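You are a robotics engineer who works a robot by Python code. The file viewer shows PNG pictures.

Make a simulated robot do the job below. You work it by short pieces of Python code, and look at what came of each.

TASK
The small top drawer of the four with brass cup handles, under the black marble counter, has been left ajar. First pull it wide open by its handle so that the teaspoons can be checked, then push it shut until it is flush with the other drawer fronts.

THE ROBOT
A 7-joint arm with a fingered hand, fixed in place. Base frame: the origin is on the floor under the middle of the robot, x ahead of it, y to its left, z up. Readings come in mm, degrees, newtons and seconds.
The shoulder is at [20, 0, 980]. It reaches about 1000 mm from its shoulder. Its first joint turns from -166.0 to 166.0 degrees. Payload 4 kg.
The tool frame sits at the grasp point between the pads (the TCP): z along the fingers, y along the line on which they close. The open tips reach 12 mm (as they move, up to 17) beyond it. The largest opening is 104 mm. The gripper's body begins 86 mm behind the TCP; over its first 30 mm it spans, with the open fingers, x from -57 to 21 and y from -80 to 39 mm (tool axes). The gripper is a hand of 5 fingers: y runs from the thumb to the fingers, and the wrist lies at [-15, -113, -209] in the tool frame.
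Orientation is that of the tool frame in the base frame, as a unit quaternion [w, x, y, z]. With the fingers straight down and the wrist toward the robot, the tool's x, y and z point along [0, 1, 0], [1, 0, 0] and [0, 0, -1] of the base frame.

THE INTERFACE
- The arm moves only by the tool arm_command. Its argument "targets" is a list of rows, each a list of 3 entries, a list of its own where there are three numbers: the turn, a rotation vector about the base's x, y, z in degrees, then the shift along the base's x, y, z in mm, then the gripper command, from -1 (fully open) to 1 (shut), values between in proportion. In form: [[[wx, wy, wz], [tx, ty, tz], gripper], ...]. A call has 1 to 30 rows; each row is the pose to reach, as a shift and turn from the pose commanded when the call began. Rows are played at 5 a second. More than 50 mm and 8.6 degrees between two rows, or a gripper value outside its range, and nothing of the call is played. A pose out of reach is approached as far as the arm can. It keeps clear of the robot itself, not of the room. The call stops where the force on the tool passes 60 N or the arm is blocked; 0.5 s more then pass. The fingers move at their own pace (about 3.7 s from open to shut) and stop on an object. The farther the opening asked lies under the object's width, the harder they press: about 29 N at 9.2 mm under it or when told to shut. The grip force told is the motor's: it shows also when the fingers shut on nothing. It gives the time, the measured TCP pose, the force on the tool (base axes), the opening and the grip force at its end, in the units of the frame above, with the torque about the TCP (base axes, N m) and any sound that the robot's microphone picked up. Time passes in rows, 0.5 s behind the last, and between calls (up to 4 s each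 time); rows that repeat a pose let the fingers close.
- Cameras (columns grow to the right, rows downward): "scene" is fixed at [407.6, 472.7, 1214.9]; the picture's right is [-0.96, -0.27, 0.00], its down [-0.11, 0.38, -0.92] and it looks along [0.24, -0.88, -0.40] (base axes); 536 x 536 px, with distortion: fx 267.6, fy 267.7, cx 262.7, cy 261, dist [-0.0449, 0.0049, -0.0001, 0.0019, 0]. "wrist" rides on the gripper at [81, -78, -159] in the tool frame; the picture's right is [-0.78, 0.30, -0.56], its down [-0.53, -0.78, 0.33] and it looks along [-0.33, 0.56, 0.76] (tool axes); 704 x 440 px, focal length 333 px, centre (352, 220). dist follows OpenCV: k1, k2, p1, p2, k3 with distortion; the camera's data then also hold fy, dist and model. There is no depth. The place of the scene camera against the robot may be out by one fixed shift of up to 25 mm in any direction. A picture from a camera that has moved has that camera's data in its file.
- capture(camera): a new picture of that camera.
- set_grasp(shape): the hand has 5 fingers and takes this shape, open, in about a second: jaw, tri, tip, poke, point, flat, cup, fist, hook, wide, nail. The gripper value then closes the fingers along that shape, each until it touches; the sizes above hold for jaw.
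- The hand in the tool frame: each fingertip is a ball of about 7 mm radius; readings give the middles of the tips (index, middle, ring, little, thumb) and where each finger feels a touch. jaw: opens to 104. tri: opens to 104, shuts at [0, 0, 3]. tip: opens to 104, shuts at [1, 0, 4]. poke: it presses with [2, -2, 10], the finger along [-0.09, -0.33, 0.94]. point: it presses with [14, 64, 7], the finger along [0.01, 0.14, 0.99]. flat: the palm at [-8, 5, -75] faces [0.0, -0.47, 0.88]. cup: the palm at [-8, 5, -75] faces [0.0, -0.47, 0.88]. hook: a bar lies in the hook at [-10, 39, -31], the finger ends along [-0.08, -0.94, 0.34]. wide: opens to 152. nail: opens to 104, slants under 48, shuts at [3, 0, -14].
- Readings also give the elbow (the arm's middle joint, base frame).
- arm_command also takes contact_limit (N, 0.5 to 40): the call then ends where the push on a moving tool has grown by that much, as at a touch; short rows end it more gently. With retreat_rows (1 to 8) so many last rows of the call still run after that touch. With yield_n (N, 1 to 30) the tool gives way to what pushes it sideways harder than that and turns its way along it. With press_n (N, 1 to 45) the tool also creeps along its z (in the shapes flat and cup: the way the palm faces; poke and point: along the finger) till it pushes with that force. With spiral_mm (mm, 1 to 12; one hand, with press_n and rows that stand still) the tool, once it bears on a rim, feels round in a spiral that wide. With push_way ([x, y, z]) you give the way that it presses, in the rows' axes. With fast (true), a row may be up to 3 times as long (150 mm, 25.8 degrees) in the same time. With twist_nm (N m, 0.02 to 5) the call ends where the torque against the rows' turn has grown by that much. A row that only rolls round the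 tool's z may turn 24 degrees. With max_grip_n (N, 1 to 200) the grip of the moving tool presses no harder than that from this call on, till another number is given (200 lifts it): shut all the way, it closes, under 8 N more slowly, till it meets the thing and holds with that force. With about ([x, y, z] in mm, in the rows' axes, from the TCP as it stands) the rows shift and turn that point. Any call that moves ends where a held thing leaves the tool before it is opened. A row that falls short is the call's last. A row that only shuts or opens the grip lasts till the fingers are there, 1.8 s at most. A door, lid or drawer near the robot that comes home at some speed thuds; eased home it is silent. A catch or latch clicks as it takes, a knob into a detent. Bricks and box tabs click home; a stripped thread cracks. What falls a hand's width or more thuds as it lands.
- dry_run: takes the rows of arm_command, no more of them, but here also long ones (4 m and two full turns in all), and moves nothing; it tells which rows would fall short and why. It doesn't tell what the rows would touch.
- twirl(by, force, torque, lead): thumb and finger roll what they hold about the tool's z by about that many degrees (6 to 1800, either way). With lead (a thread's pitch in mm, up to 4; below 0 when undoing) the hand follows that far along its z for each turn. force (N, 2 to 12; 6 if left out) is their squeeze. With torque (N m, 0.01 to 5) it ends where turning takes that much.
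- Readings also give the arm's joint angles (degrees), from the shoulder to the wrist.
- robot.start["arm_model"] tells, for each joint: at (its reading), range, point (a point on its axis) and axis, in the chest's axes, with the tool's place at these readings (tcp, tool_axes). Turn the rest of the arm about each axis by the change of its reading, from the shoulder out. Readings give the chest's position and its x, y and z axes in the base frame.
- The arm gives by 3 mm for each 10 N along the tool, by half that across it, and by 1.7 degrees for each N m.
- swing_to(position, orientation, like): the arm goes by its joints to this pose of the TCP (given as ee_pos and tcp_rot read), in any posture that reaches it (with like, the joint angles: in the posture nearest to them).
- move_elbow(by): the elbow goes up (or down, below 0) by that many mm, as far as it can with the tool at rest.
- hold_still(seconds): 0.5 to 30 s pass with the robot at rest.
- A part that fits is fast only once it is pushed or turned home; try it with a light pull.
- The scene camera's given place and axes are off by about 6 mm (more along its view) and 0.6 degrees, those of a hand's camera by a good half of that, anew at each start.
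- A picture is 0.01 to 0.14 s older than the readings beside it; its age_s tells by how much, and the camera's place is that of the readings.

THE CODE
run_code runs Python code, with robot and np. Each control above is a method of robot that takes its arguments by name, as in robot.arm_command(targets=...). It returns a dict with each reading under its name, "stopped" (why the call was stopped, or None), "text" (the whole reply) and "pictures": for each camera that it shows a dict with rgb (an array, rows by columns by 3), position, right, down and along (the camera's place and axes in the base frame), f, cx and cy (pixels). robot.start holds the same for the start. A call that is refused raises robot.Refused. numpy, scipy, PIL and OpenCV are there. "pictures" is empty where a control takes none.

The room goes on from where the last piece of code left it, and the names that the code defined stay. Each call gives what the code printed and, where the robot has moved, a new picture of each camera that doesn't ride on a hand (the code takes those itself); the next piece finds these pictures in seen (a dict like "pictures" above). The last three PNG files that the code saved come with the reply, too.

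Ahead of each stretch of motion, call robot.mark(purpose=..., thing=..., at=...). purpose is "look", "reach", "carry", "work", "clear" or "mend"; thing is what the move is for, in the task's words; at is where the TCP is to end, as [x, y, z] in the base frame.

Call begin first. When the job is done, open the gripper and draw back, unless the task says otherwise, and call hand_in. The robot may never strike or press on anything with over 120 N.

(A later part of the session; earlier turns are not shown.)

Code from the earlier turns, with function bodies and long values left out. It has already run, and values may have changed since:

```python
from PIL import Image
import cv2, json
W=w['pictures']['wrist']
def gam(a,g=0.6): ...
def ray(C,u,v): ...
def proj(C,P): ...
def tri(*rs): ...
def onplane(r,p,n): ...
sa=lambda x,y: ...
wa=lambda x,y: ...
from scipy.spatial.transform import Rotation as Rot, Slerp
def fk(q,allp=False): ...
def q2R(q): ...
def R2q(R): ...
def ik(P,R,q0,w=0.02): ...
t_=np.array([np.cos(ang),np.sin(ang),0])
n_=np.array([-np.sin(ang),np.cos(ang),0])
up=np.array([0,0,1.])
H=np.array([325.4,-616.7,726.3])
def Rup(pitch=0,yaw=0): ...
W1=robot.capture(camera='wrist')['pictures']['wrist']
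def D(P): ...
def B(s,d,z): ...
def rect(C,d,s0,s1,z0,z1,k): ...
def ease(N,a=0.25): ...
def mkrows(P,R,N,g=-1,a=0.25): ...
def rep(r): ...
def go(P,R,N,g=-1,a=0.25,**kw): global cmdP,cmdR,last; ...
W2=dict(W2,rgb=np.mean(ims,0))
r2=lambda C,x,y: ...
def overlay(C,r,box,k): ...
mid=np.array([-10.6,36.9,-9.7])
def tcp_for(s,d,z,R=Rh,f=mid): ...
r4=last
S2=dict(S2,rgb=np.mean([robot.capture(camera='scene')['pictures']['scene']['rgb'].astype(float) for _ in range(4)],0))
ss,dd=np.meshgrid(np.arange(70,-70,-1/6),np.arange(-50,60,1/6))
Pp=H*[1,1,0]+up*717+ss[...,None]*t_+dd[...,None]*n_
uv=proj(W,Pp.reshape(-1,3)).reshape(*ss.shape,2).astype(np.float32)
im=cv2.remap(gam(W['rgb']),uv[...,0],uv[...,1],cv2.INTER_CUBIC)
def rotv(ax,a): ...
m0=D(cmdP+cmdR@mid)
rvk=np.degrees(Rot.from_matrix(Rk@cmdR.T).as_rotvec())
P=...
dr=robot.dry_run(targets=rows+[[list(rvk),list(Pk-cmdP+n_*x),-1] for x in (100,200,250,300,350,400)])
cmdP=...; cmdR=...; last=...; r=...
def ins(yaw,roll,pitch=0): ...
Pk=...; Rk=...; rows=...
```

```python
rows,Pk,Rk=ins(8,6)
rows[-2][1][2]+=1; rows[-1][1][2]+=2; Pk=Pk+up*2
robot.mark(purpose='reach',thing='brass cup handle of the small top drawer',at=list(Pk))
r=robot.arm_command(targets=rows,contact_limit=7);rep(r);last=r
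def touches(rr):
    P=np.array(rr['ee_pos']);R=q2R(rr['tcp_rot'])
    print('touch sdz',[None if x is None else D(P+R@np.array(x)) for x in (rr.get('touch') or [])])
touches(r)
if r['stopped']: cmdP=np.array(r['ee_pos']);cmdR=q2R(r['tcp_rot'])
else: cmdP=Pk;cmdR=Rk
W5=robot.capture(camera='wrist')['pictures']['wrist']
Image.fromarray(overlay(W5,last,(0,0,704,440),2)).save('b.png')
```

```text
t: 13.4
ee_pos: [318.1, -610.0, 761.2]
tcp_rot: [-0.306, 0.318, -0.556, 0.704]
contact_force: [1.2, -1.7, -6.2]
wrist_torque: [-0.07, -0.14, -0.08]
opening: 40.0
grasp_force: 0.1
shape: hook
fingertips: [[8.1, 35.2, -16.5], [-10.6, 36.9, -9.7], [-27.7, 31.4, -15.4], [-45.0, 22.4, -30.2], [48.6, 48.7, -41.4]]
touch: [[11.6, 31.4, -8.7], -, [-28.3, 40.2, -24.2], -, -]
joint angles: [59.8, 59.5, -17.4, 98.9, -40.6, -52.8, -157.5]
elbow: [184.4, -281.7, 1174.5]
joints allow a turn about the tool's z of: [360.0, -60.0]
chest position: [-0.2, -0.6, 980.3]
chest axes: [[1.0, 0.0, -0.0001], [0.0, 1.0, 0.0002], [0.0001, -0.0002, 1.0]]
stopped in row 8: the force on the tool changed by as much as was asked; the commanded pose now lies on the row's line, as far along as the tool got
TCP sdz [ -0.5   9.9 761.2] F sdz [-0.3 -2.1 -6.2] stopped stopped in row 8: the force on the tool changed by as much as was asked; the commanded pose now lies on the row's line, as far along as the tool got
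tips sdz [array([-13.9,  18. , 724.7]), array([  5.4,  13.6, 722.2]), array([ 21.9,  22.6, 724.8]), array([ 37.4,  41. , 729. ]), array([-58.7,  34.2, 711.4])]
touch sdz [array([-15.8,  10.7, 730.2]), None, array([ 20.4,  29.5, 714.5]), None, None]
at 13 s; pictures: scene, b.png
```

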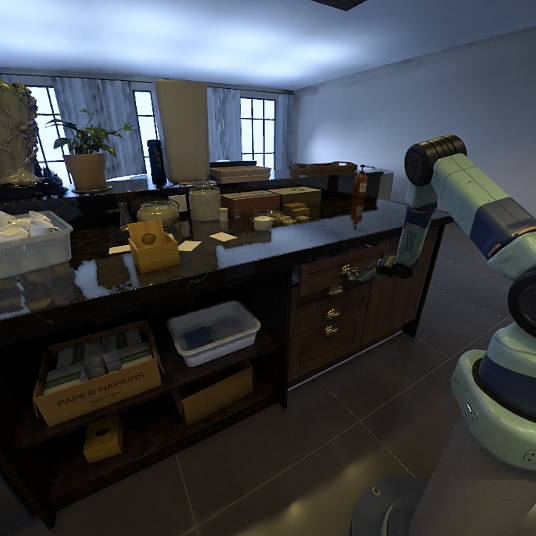

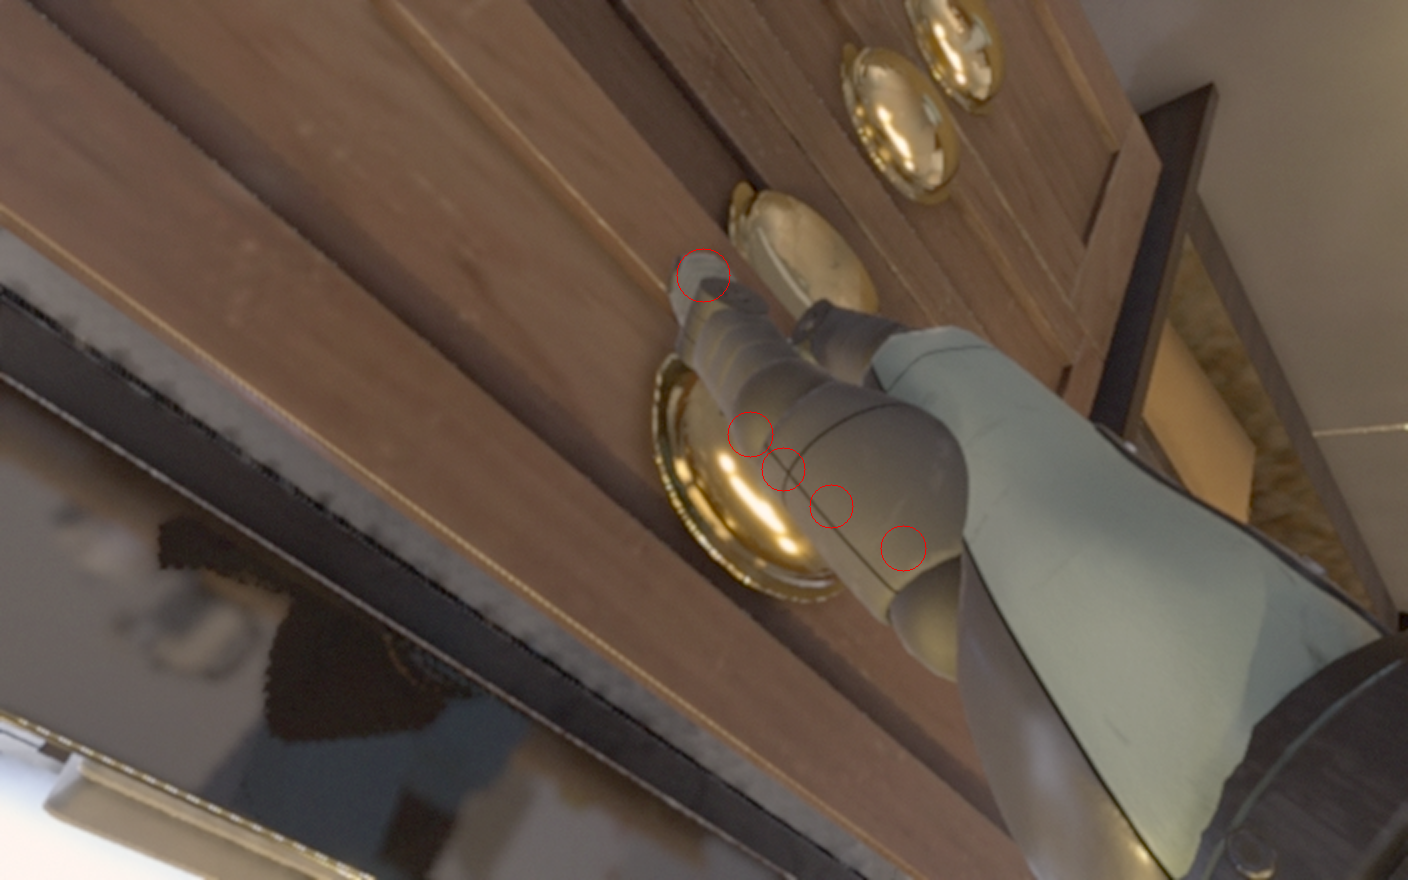

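```python
Ph=cmdP.copy();cmdR=q2R(r['tcp_rot']);Rk=cmdR.copy()
robot.mark(purpose='work',thing='small top drawer, pulled wide open by its handle',at=list(Ph+n_*130))
r=go(Ph+n_*130-up*0.5,Rk,14,a=0.3);touches(r)
W6=robot.capture(camera='wrist')['pictures']['wrist']
Image.fromarray(overlay(W6,last,(0,0,704,440),2)).save('b.png')
S3=robot.capture(camera='scene')['pictures']['scene']
Image.fromarray(gam(S3['rgb'][200:420,260:480])).resize((1100,1100),Image.BICUBIC).save('a.png')
```

```text
t: 16.6
ee_pos: [226.2, -517.3, 760.7]
tcp_rot: [-0.305, 0.316, -0.555, 0.706]
contact_force: [1.7, -3.6, -8.0]
wrist_torque: [-0.17, -0.24, -0.33]
opening: 40.0
grasp_force: 0.0
shape: hook
fingertips: [[7.7, 33.1, -16.9], [-10.6, 36.9, -9.7], [-29.0, 31.5, -16.1], [-45.0, 22.4, -30.2], [48.6, 48.7, -41.4]]
touch: [[12.1, 29.2, -9.6], -, [-29.2, 39.0, -21.9], -, -]
joint angles: [58.3, 58.3, -27.1, 118.0, -39.9, -71.9, -162.8]
elbow: [192.5, -277.0, 1181.6]
joints allow a turn about the tool's z of: [360.0, -60.0]
chest position: [-0.2, -0.7, 980.3]
chest axes: [[1.0, 0.0, -0.0001], [0.0, 1.0, 0.0002], [0.0001, -0.0002, 1.0]]
TCP sdz [ -1.6 140.4 760.7] F sdz [-1.3 -3.8 -8. ] stopped None
tips sdz [array([-14.4, 149.3, 726.1]), array([  4.5, 144. , 721.7]), array([ 22.1, 153.7, 723.8]), array([ 36.5, 171.2, 728.4]), array([-59.6, 164.7, 710.7])]
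touch sdz [array([-17.3, 142.4, 731.7]), None, array([ 20.8, 157.8, 715.4]), None, None]
at 17 s; pictures: scene, b.png, a.png
```

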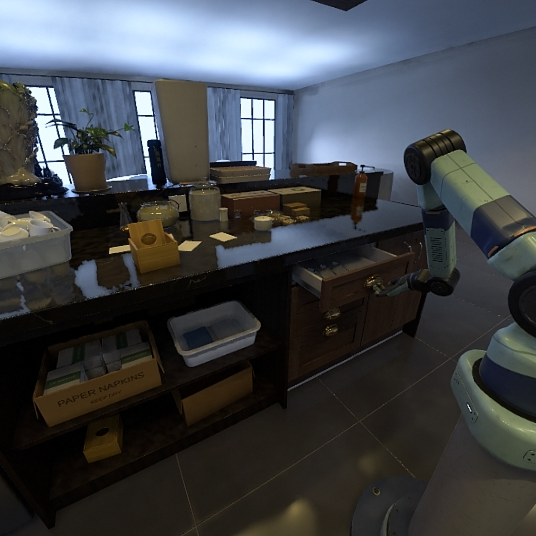

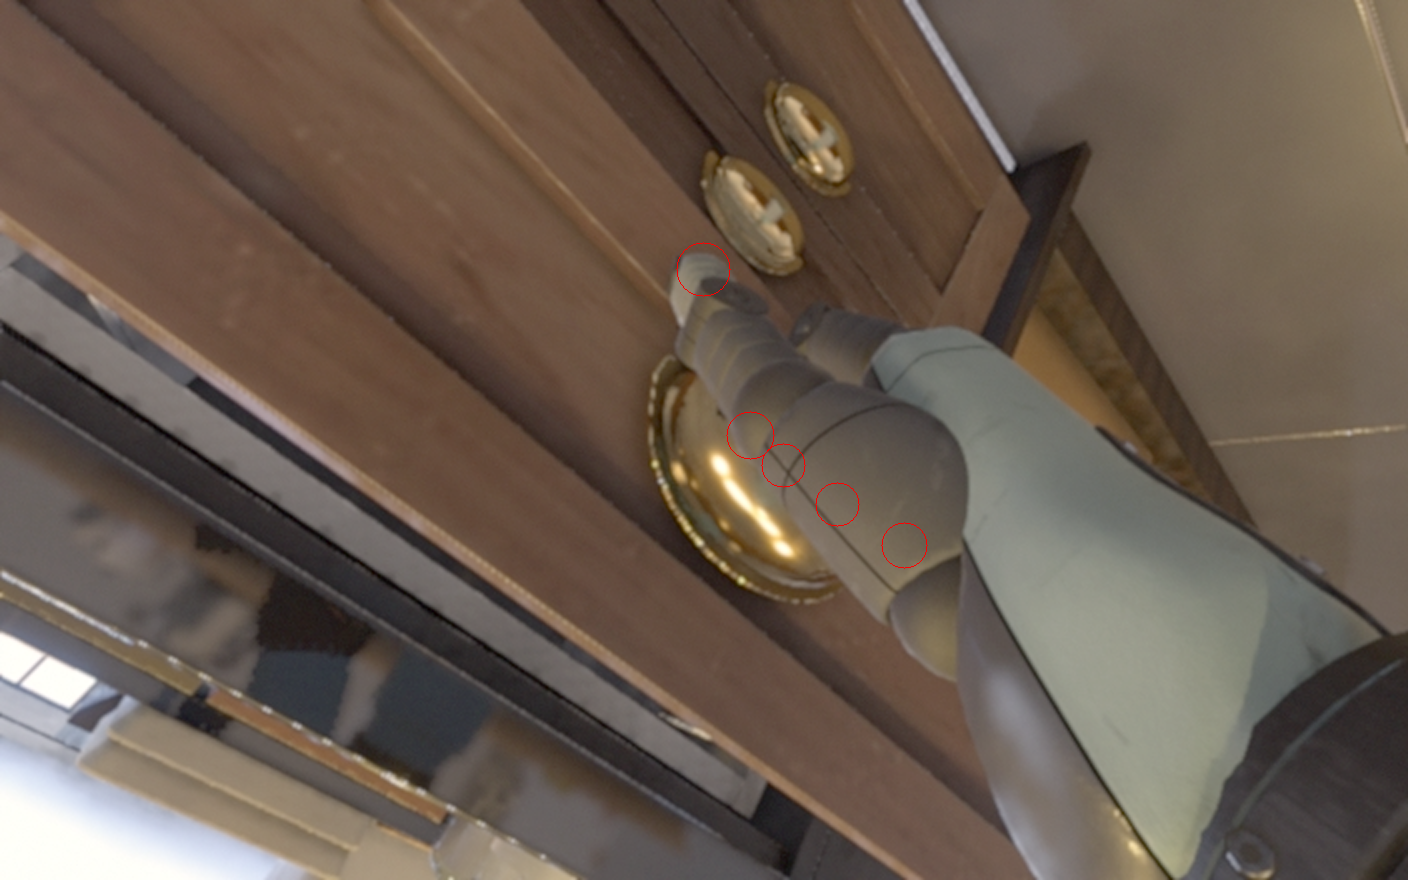

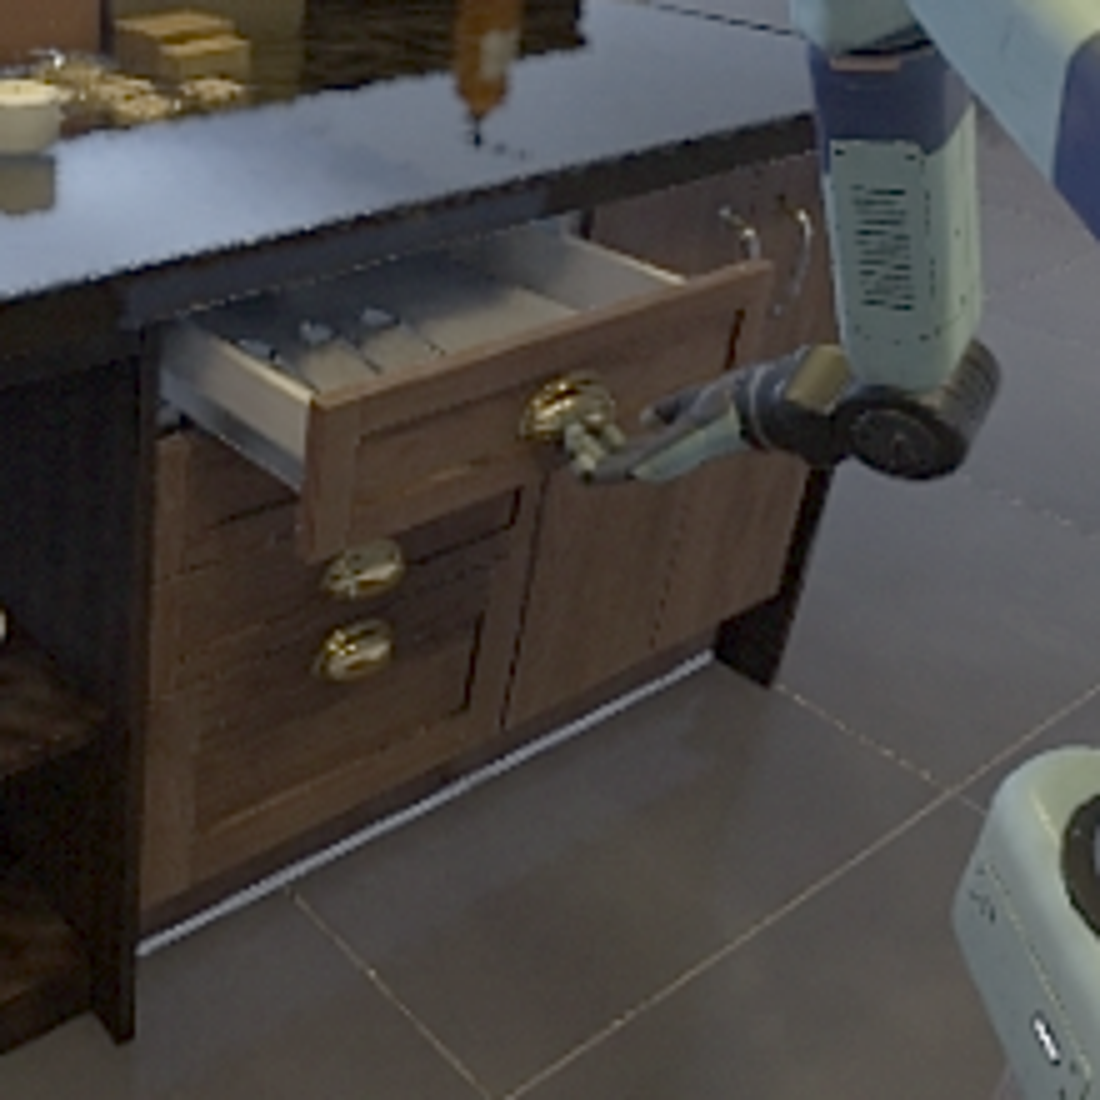

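```python
P=cmdP+n_*210-up*1-t_*1.5
dr=robot.dry_run(targets=mkrows(P,Rk,30,a=0.05));print(dr['text'])
if dr['text'].startswith('every row'):
    robot.mark(purpose='work',thing='small top drawer, pulled wide open by its handle',at=list(P))
    r=go(P,Rk,30,a=0.05,contact_limit=10);touches(r)
    W7=robot.capture(camera='wrist')['pictures']['wrist']
    Image.fromarray(overlay(W7,last,(0,0,704,440),2)).save('b.png')
    S4=robot.capture(camera='scene')['pictures']['scene']
    Image.fromarray(gam(S4['rgb'][190:430,270:536])).resize((1197,1080),Image.BICUBIC).save('a.png')
```

```text
every row is in reach
fingertips at the last pose, as now bent (base frame): [[63.0, -370.0, 726.0], [80.0, -361.0, 721.0], [86.0, -342.0, 724.0], [85.0, -318.0, 729.0], [20.0, -391.0, 711.0]]
t: 25.6
ee_pos: [79.9, -370.2, 761.7]
tcp_rot: [-0.302, 0.317, -0.555, 0.708]
contact_force: [0.3, -6.7, -3.7]
wrist_torque: [-0.32, -0.09, -0.26]
opening: 40.0
grasp_force: 0.1
shape: hook
fingertips: [[7.7, 33.1, -16.9], [-10.6, 36.9, -9.7], [-29.0, 31.5, -16.1], [-45.0, 22.4, -30.2], [48.6, 48.7, -41.4]]
touch: [[11.5, 28.8, -10.4], -, [-30.3, 39.4, -23.1], -, -]
joint angles: [63.6, 75.7, -46.2, 137.0, -48.1, -112.2, -172.7]
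elbow: [185.2, -331.3, 1076.5]
joints allow a turn about the tool's z of: [280.0, 0.0]
chest position: [-0.3, -0.7, 980.3]
chest axes: [[1.0, 0.0, 0.0], [0.0, 1.0, 0.0002], [0.0, -0.0002, 1.0]]
TCP sdz [ -3.5 347.9 761.7] F sdz [-4.5 -5.  -3.7] stopped None
tips sdz [array([-16.5, 356.8, 727.2]), array([  2.3, 351.4, 722.7]), array([ 19.9, 361. , 724.7]), array([ 34.4, 378.5, 729.2]), array([-61.7, 372.4, 712.1])]
touch sdz [array([-18.9, 350.8, 733. ]), None, array([ 19.5, 366.4, 715.5]), None, None]
at 26 s; pictures: scene, b.png, a.png
```

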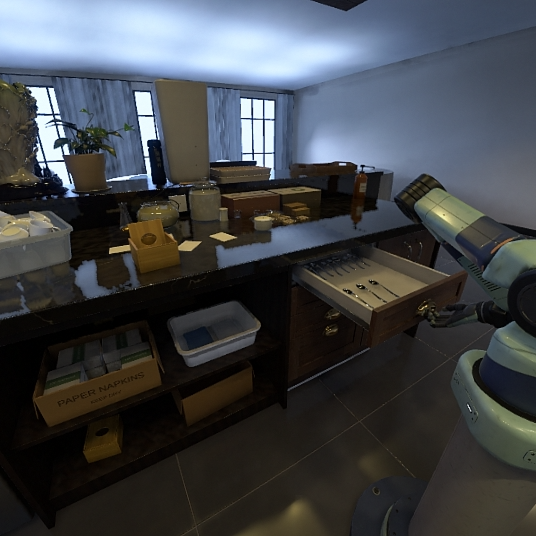

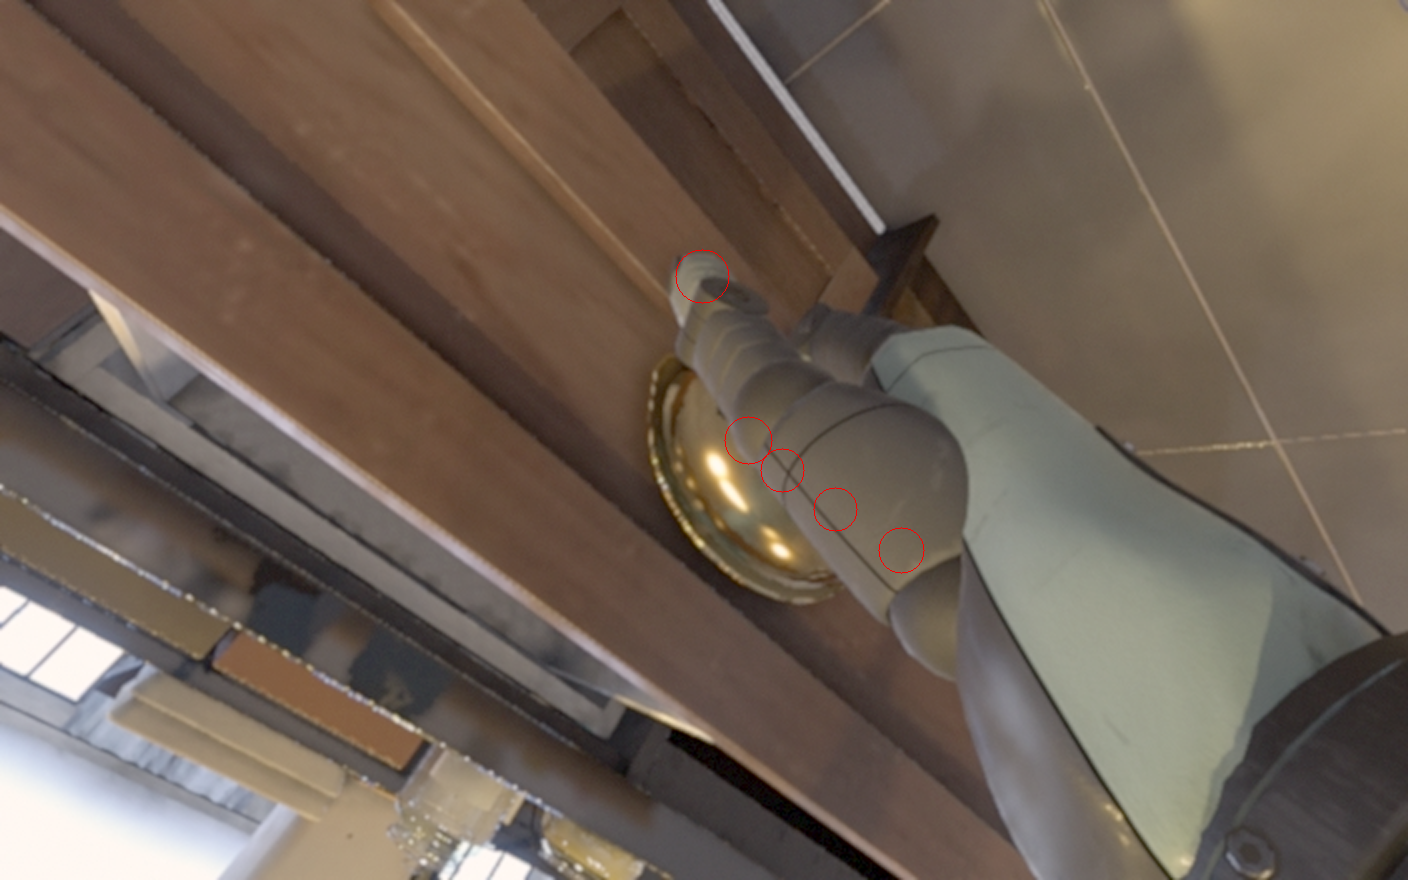

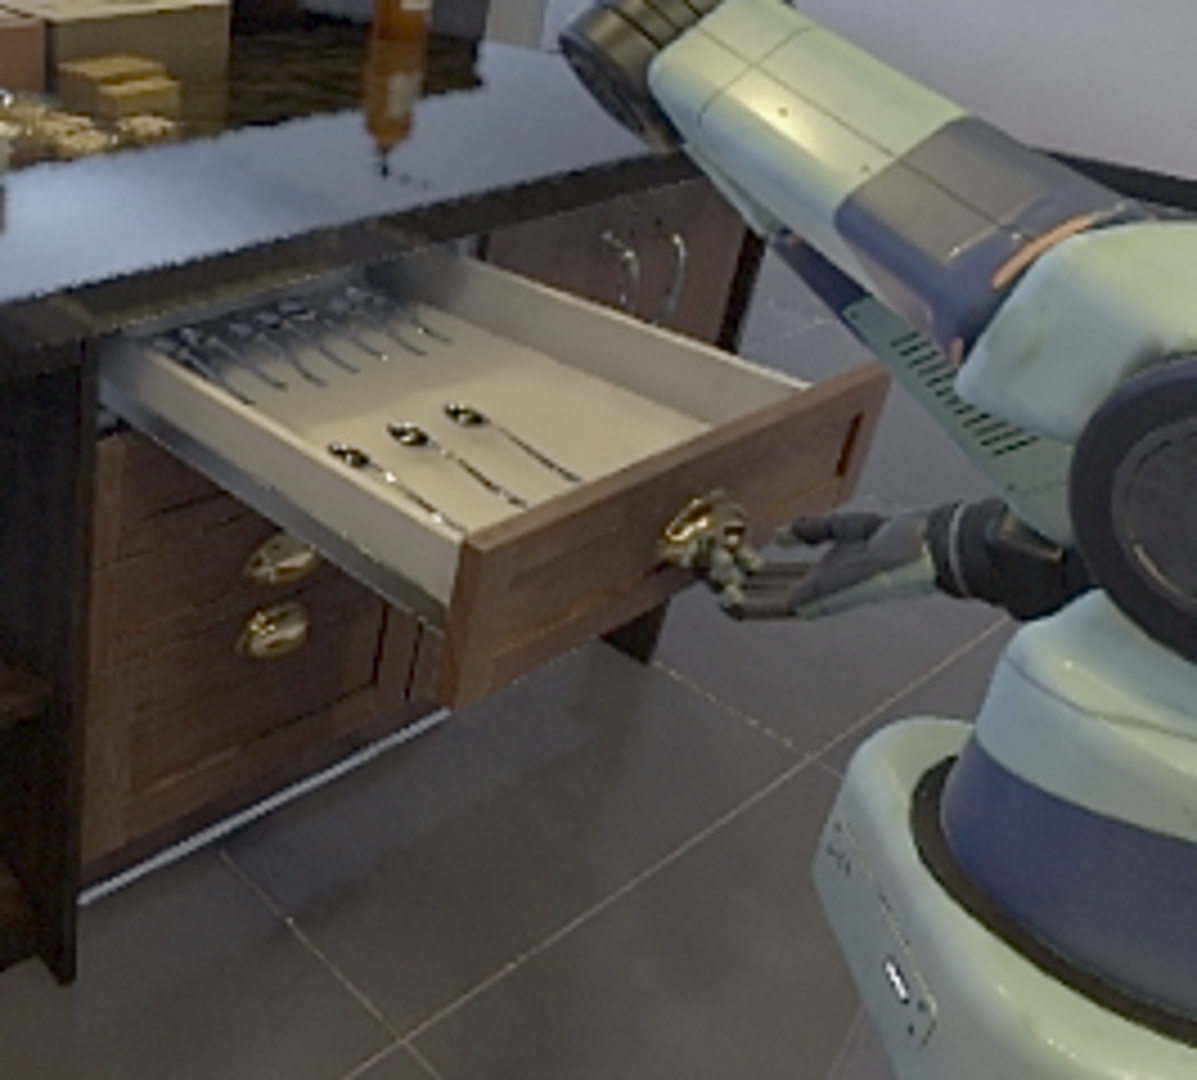

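```python
piv=np.array([-30.3,39.4,-23.1]);C0=cmdP+cmdR@piv
def more(yaw,roll,pitch,L,N=12,Lr=40):
    Rn=rotv(up,yaw)@rotv(n_,roll)@rotv(t_,pitch)@cmdR
    rv=np.degrees(Rot.from_matrix(Rn@cmdR.T).as_rotvec());rows=[]
    for x in np.linspace(0,L,N+1)[1:]:
        k=min(1,x/Lr);R=Rot.from_rotvec(np.radians(rv*k)).as_matrix()@cmdR
        P=C0+n_*x-t_*(0.01*x+k)-R@piv
        rows.append([list(rv*k),list(P-cmdP),-1])
    return rows,P,R
for a in ((-8,-6,0),(-8,-6,5),(-8,-6,10),(-6,-6,6),(-8,-10,5),(-4,-8,10),(-12,-6,5)):
    rows,P,R=more(*a,120)
    print(a,[D(P+R@np.array(f))-[0,120,0] for f in r['fingertips']]);print(robot.dry_run(targets=rows)['text'].split('\n')[0])
```

```text
(-8, -6, 0) [array([-19.1, 364.1, 721.3]), array([ -0.8, 356.3, 718.9]), array([ 17.6, 363.5, 722.9]), array([ 33.7, 379.1, 729. ]), array([-60. , 385.3, 701.4])]
would fall short: row 5, 6, 7, 8, 9, 10, 11, 12 (row 5: joint 6, 7 at its end (1 is at the shoulder); short by 12.0 mm and 0.0 degrees; another posture of the arm reaches the last pose)
(-8, -6, 5) [array([-19.1, 363.2, 720.4]), array([ -0.8, 355.7, 717.6]), array([ 17.6, 362.7, 722.4]), array([ 33.4, 377.8, 730. ]), array([-60. , 385.6, 701.9])]
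would fall short: row 8, 9, 10, 11, 12 (row 8: joint 6, 7 at its end (1 is at the shoulder); short by 12.0 mm and 0.0 degrees; another posture of the arm reaches the last pose)
(-8, -6, 10) [array([-19.1, 362.3, 719.4]), array([ -0.7, 355.3, 716.2]), array([ 17.5, 362. , 721.8]), array([ 33.1, 376.5, 730.9]), array([-60. , 385.9, 702.4])]
would fall short: row 10, 11, 12 (row 10: joint 6, 7 at its end (1 is at the shoulder); short by 6.0 mm and 0.0 degrees; another posture of the arm reaches the last pose)
(-6, -6, 6) [array([-18.9, 361.7, 720.2]), array([ -0.3, 354.9, 717.3]), array([ 17.8, 362.6, 722.3]), array([ 33. , 378.1, 730.2]), array([-60.5, 382.9, 702. ])]
would fall short: row 8, 9, 10, 11, 12 (row 8: joint 6, 7 at its end (1 is at the shoulder); short by 11.0 mm and 0.0 degrees; another posture of the arm reaches the last pose)
(-8, -10, 5) [array([-19.5, 363.2, 717.8]), array([ -1. , 355.7, 716.3]), array([ 17. , 362.8, 722.3]), array([ 32.3, 378. , 730.9]), array([-59. , 385.5, 696.3])]
would fall short: row 9, 10, 11, 12 (row 9: joint 6, 7 at its end (1 is at the shoulder); short by 12.0 mm and 0.0 degrees; another posture of the arm reaches the last pose)
(-4, -8, 10) [array([-18.8, 359.7, 718.1]), array([  0.2, 353.9, 715.6]), array([ 17.7, 362. , 721.8]), array([ 32. , 377.6, 731.4]), array([-60.6, 380.3, 699.6])]
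would fall short: row 10, 11, 12 (row 10: joint 6, 7 at its end (1 is at the shoulder); short by 7.0 mm and 0.0 degrees; another posture of the arm reaches the last pose)
(-12, -6, 5) [array([-19.4, 365.8, 720.4]), array([ -1.6, 357.1, 717.6]), array([ 17.1, 362.9, 722.4]), array([ 34. , 376.8, 730. ]), array([-58.6, 391.1, 701.9])]
would fall short: row 8, 9, 10, 11, 12 (row 8: joint 6, 7 at its end (1 is at the shoulder); short by 9.0 mm and 0.0 degrees; another posture of the arm reaches the last pose)
at 26 s; pictures: scene
```

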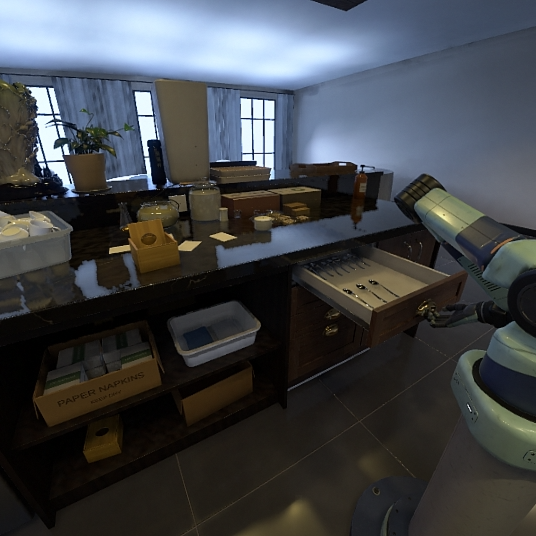

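```python
rows,P,R=more(-7,-6,6,70,N=14)
for i,rw in enumerate(rows): rw[1][2]+=1.5*min(1,(i+1)/8)
P=P+up*1.5
dr=robot.dry_run(targets=rows);print(dr['text'])
if dr['text'].startswith('every row'):
    robot.mark(purpose='work',thing='small top drawer, pulled wide open by its handle',at=list(P))
    r=robot.arm_command(targets=rows,contact_limit=10);rep(r);touches(r);last=r
    if r['stopped']: cmdP=np.array(r['ee_pos']);cmdR=q2R(r['tcp_rot'])
    else: cmdP=P;cmdR=R
    W8=robot.capture(camera='wrist')['pictures']['wrist']
    Image.fromarray(overlay(W8,last,(0,0,704,440),2)).save('b.png')
    S5=robot.capture(camera='scene')['pictures']['scene']
    Image.fromarray(gam(S5['rgb'][190:430,270:536])).resize((1197,1080),Image.BICUBIC).save('a.png')
```

```text
every row is in reach
fingertips at the last pose, as now bent (base frame): [[9.0, -320.0, 723.0], [27.0, -312.0, 720.0], [35.0, -295.0, 725.0], [37.0, -272.0, 733.0], [-36.0, -333.0, 705.0]]
t: 29.0
ee_pos: [26.9, -326.1, 756.4]
tcp_rot: [-0.296, 0.261, -0.618, 0.68]
contact_force: [5.0, -1.3, -4.8]
wrist_torque: [-0.29, -0.23, 0.08]
opening: 40.0
grasp_force: 0.1
shape: hook
fingertips: [[7.7, 33.1, -16.9], [-10.6, 36.9, -9.7], [-29.0, 31.5, -16.1], [-46.4, 21.1, -31.3], [48.6, 48.7, -41.4]]
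touch: [[8.3, 39.6, -24.2], -, [-29.4, 39.8, -22.8], [-43.3, 24.7, -26.0], -]
joint angles: [72.2, 78.6, -51.0, 141.0, -58.7, -115.7, -173.0]
elbow: [133.7, -356.9, 1051.8]
joints allow a turn about the tool's z of: [220.0, 0.0]
chest position: [-0.2, -0.6, 980.3]
chest axes: [[1.0, 0.0, -0.0001], [0.0, 1.0, 0.0001], [0.0001, -0.0001, 1.0]]
TCP sdz [-10.7 416.5 756.4] F sdz [ 2.7 -4.4 -4.8] stopped None
tips sdz [array([-18.5, 429.7, 721.7]), array([  0.1, 422.8, 718.8]), array([ 18.2, 430.4, 723.8]), array([ 34.8, 447.2, 732.8]), array([-60. , 450.9, 703.3])]
touch sdz [array([-19.3, 436.3, 714.5]), None, array([ 18.4, 436.3, 714.8]), array([ 32. , 441.5, 729.7]), None]
at 29 s; pictures: scene, b.png, a.png
```

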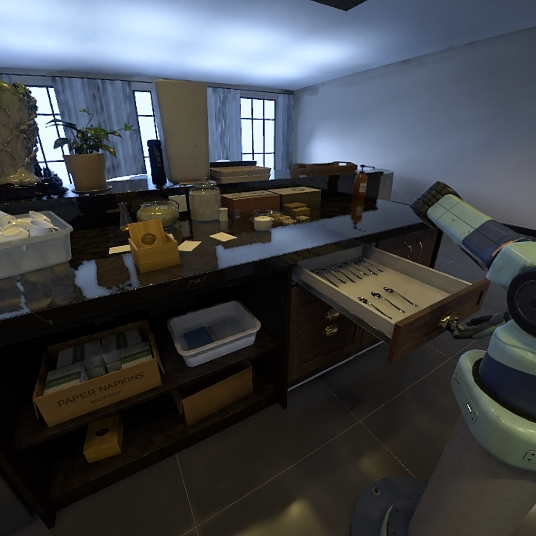

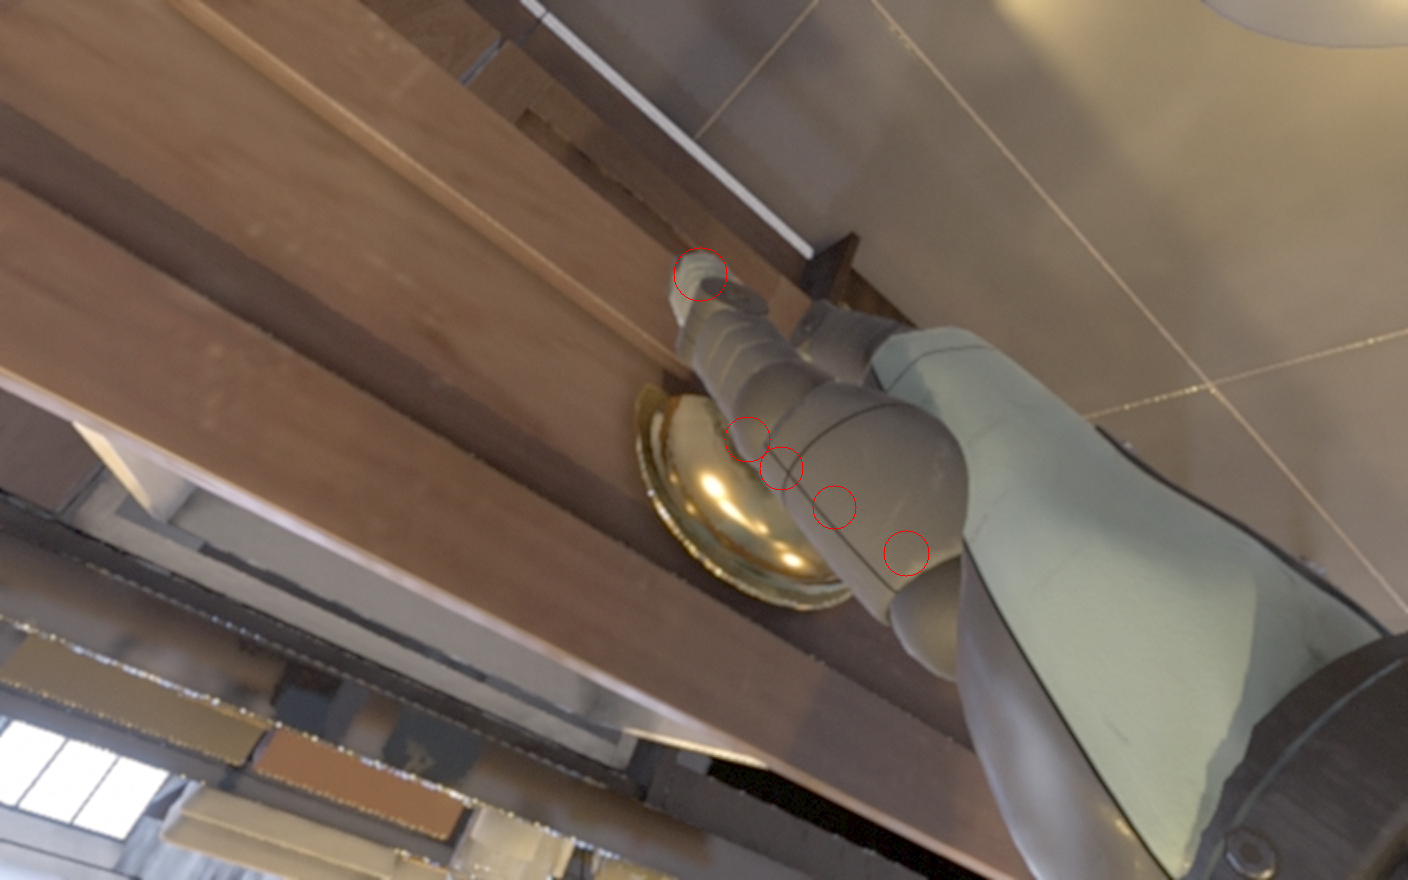

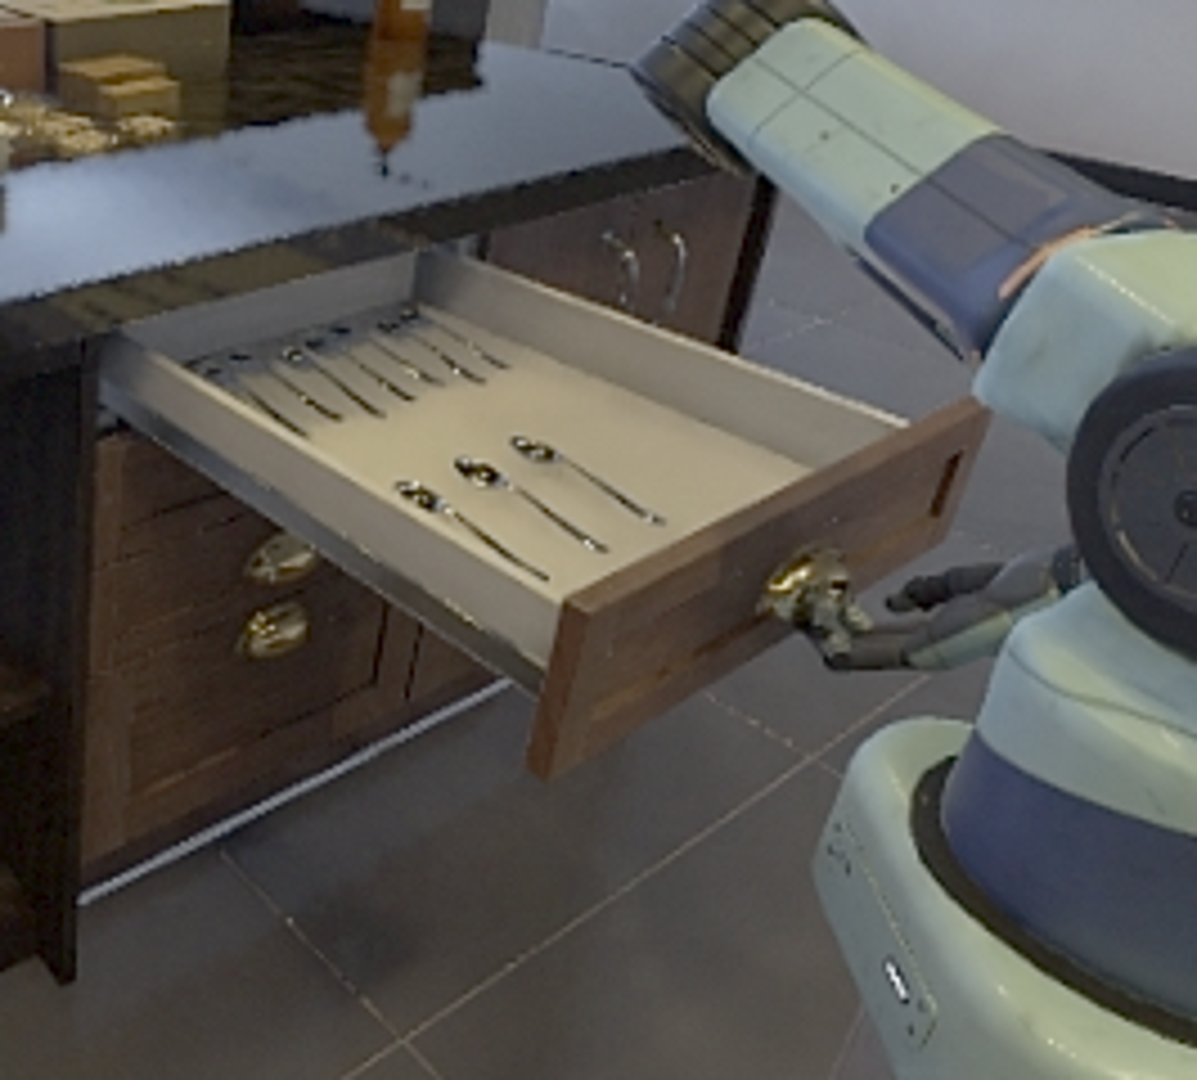

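```python
sc=lambda x,y: ray(S5,270+(x+.5)/4.5-.5,190+(y+.5)/4.5-.5)
for nme,p in [('back R top',(418,250)),('side front R',(908,424)),('front TR',(992,410)),('cab edge R',(486,255))]:
    print(nme,D(onplane(sc(*p),B(-232 if 'side' in nme or 'back' in nme else -250,0,0),t_)))
print('back wall / side, two views',D(tri(r2(W8,160,520),sc(418,250))[0]))
# plane of the shut fronts: lower-right panel corner of drawer 2
for a,b in [((793,748),(311,146)),((711,746),(397,74))]:
    P,e=tri(r2(W1,*a),r2(W2,*b));print(D(P),e)
Pc=cmdP-n_*435+t_*4.5-up*1
print(robot.dry_run(targets=mkrows(Pc-n_*50,cmdR,30))['text'])
```

```text
back R top [-232.  -143.6  755.2]
side front R [-232.   358.6  769.1]
front TR [-250.   402.4  796.9]
cab edge R [-250.   -68.5  770.4]
back wall / side, two views [-204.1 -120.7  767.1]
[-210.8  -58.6  570.7] [5.0, 5.0]
[-168.3   40.7  599.1] [1.1, 1.1]
every row is in reach
fingertips at the last pose, as now bent (base frame): [[351.0, -664.0, 722.0], [369.0, -656.0, 719.0], [377.0, -639.0, 724.0], [378.0, -615.0, 733.0], [306.0, -677.0, 704.0]]
at 29 s; pictures: scene
```

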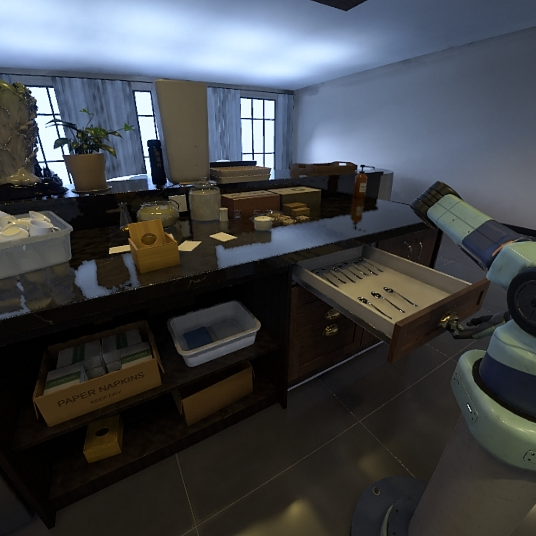

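```python
robot.mark(purpose='work',thing='small top drawer, pushed shut until flush',at=list(Pc-n_*35))
Rc=cmdR.copy()
r=go(Pc,Rc,30,a=0.22);touches(r)
if not r['stopped']:
    r=go(Pc-n_*55,Rc,14,a=0.05,contact_limit=12);touches(r)
W9=robot.capture(camera='wrist')['pictures']['wrist']
Image.fromarray(overlay(W9,last,(0,0,704,440),2)).save('b.png')
S6=robot.capture(camera='scene')['pictures']['scene']
Image.fromarray(gam(S6['rgb'][200:420,260:480])).resize((1100,1100),Image.BICUBIC).save('a.png')
```

```text
t: 35.5
ee_pos: [331.4, -631.4, 758.3]
tcp_rot: [-0.298, 0.262, -0.623, 0.674]
contact_force: [-3.0, 2.3, 0.6]
wrist_torque: [0.08, -0.14, 0.43]
opening: 39.8
grasp_force: 0.0
shape: hook
fingertips: [[7.4, 33.7, -15.4], [-10.6, 36.9, -9.7], [-29.0, 31.5, -16.1], [-46.6, 20.3, -30.8], [48.6, 48.7, -41.4]]
touch: [[8.7, 39.7, -23.6], -, [-28.4, 41.2, -23.0], [-43.7, 25.5, -24.6], -]
joint angles: [45.6, 64.1, -34.6, 94.7, -41.5, -51.2, -130.8]
elbow: [258.8, -242.2, 1147.1]
joints allow a turn about the tool's z of: [360.0, -70.0]
chest position: [-0.4, -0.4, 980.3]
chest axes: [[1.0, 0.0, 0.0001], [0.0, 1.0, -0.0001], [-0.0001, 0.0001, 1.0]]
TCP sdz [ -6.  -14.7 758.3] F sdz [-0.5  3.7  0.6] stopped None
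tips sdz [array([-13.3,  -2.6, 723.3]), array([  5. ,  -7.8, 720.9]), array([ 23. ,  -0.1, 726.1]), array([ 39.8,  16.2, 736.3]), array([-55.2,  20.3, 705.3])]
touch sdz [array([-14.8,   5. , 716.6]), None, array([ 22.3,   5.9, 715.8]), array([ 37.2,   9.5, 731.6]), None]
t: 38.3
ee_pos: [357.0, -656.5, 756.3]
tcp_rot: [-0.302, 0.262, -0.624, 0.672]
contact_force: [-1.8, 3.3, 2.1]
wrist_torque: [0.1, -0.15, 0.35]
opening: 39.8
grasp_force: 0.0
shape: hook
fingertips: [[7.4, 33.7, -15.4], [-10.6, 36.9, -9.7], [-29.0, 31.5, -16.1], [-46.6, 20.3, -30.8], [48.6, 48.7, -41.4]]
touch: [[9.1, 39.1, -24.6], -, [-28.9, 39.5, -23.2], [-43.1, 24.4, -25.0], -]
joint angles: [46.3, 66.1, -33.8, 87.7, -44.1, -47.6, -126.2]
elbow: [256.9, -251.1, 1135.2]
joints allow a turn about the tool's z of: [360.0, -70.0]
chest position: [-0.3, -0.4, 980.3]
chest axes: [[1.0, 0.0, 0.0001], [0.0, 1.0, -0.0001], [-0.0001, 0.0001, 1.0]]
heard: click
stopped in row 12: the force on the tool changed by as much as was asked; the commanded pose now lies on the row's line, as far along as the tool got
TCP sdz [ -5.2 -50.6 756.3] F sdz [1.  3.6 2.1] stopped stopped in row 12: the force on the tool changed by as much as was asked; the commanded pose now lies on the row's line, as far along as the tool got
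tips sdz [array([-12.3, -38.4, 721.2]), array([  6. , -43.5, 719. ]), array([ 23.9, -35.7, 724.3]), array([ 40.5, -19.3, 734.6]), array([-54.2, -15.8, 703.1])]
touch sdz [array([-14.3, -29.8, 715. ]), None, array([ 23.7, -29.3, 715.7]), array([ 37.4, -25.6, 730.9]), None]
at 38 s; pictures: scene, b.png, a.png
```

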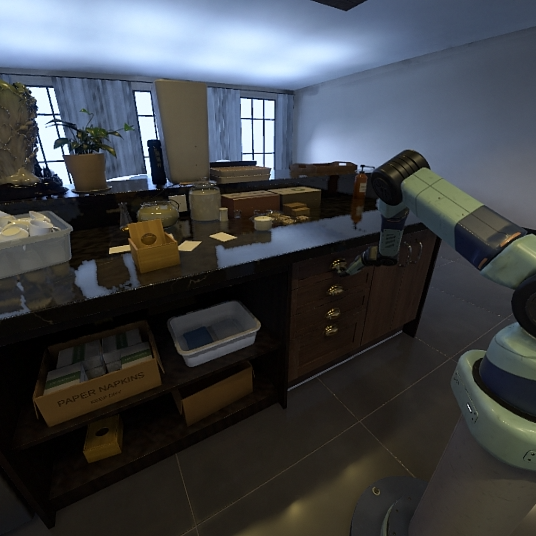

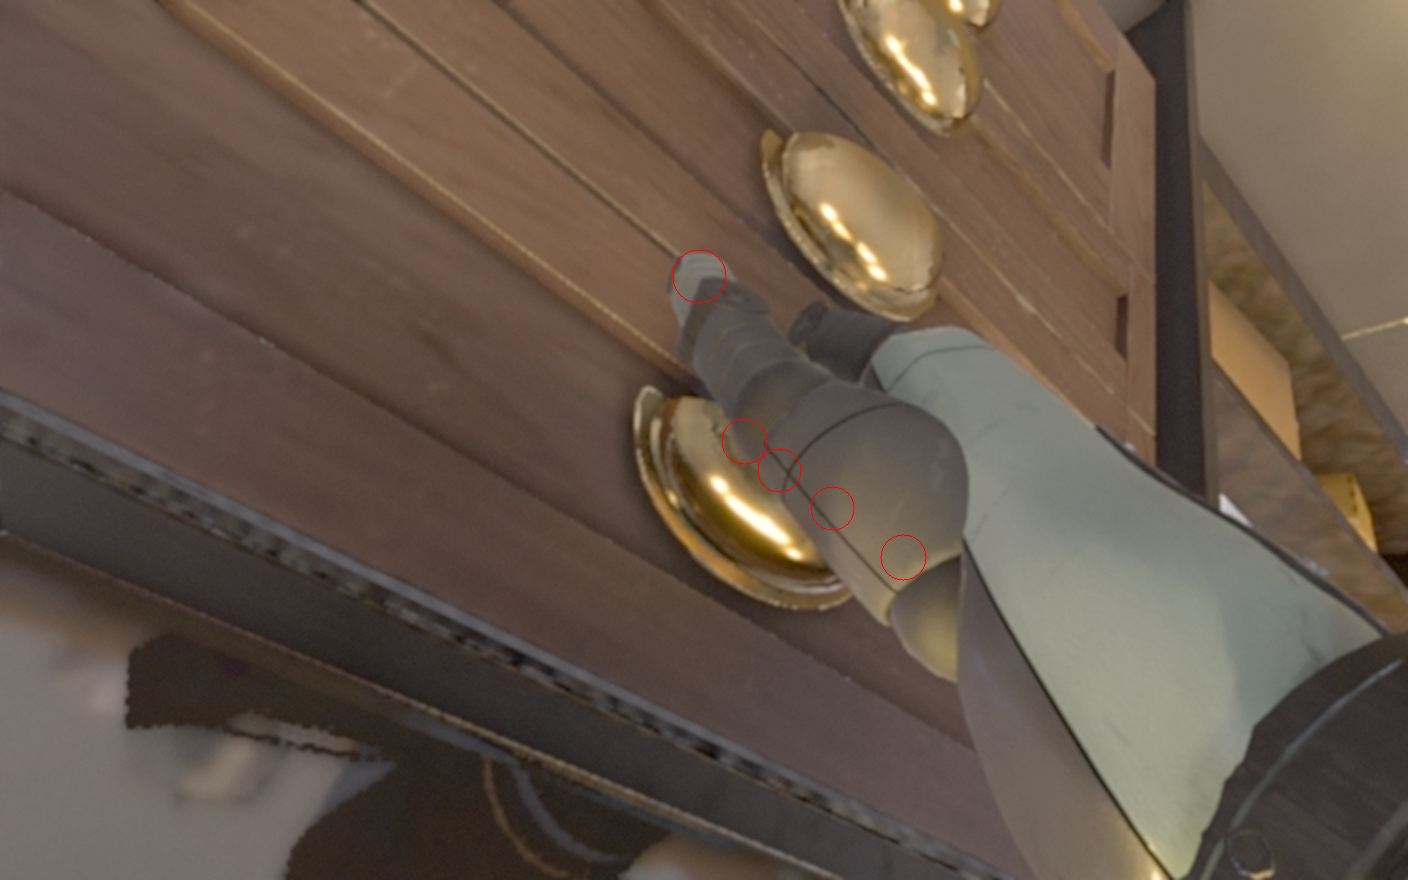

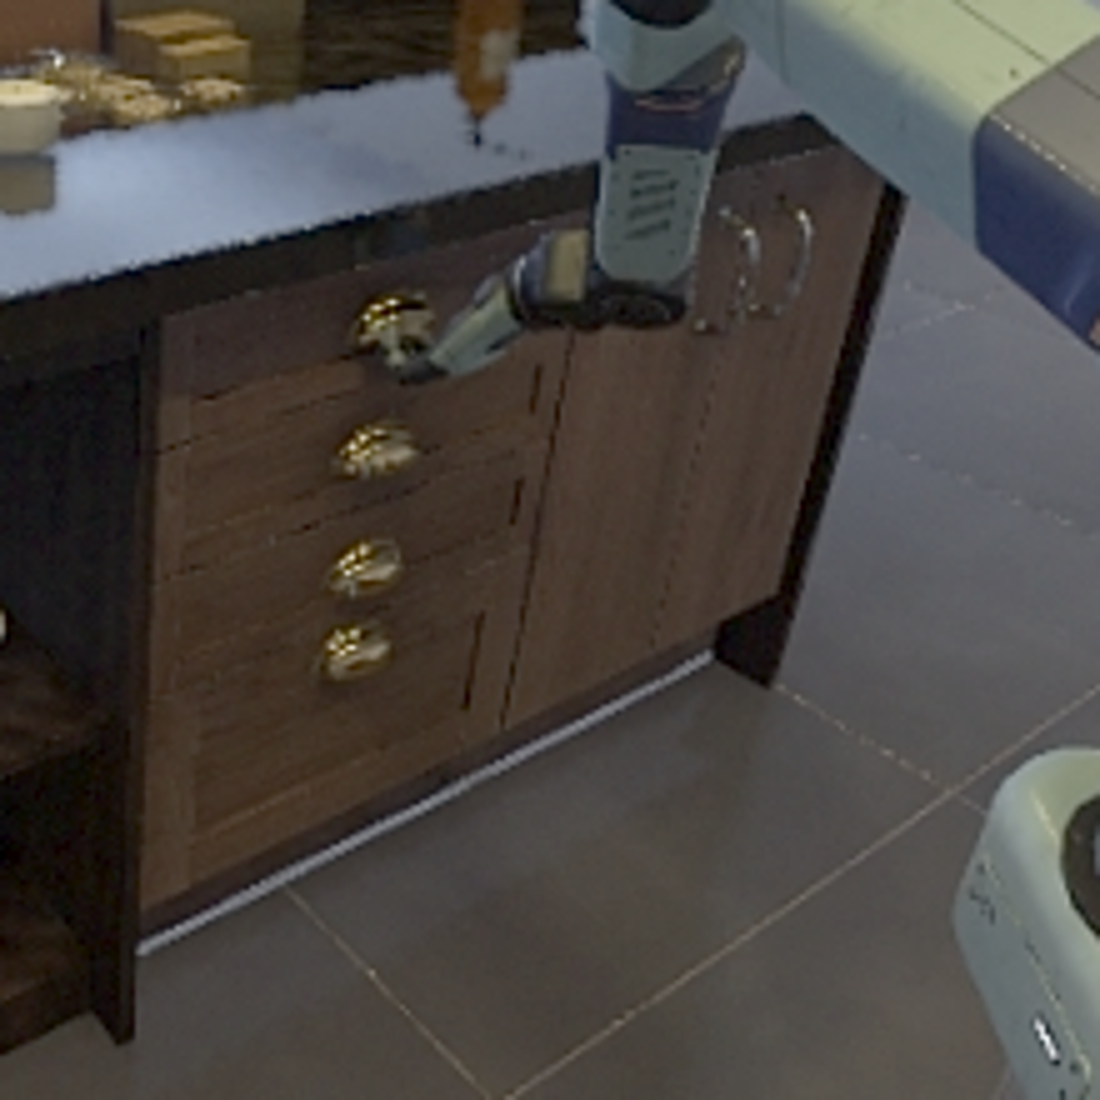

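```python
W9=robot.capture(camera='wrist')['pictures']['wrist']
Image.fromarray(gam(W9['rgb'][130:250,520:620])).resize((900,1080),Image.BICUBIC).save('b.png')
Image.fromarray(rect(W9,-52,-300,300,480,820,2.4)).save('a.png')
```

```text
at 38 s; pictures: b.png, a.png
```

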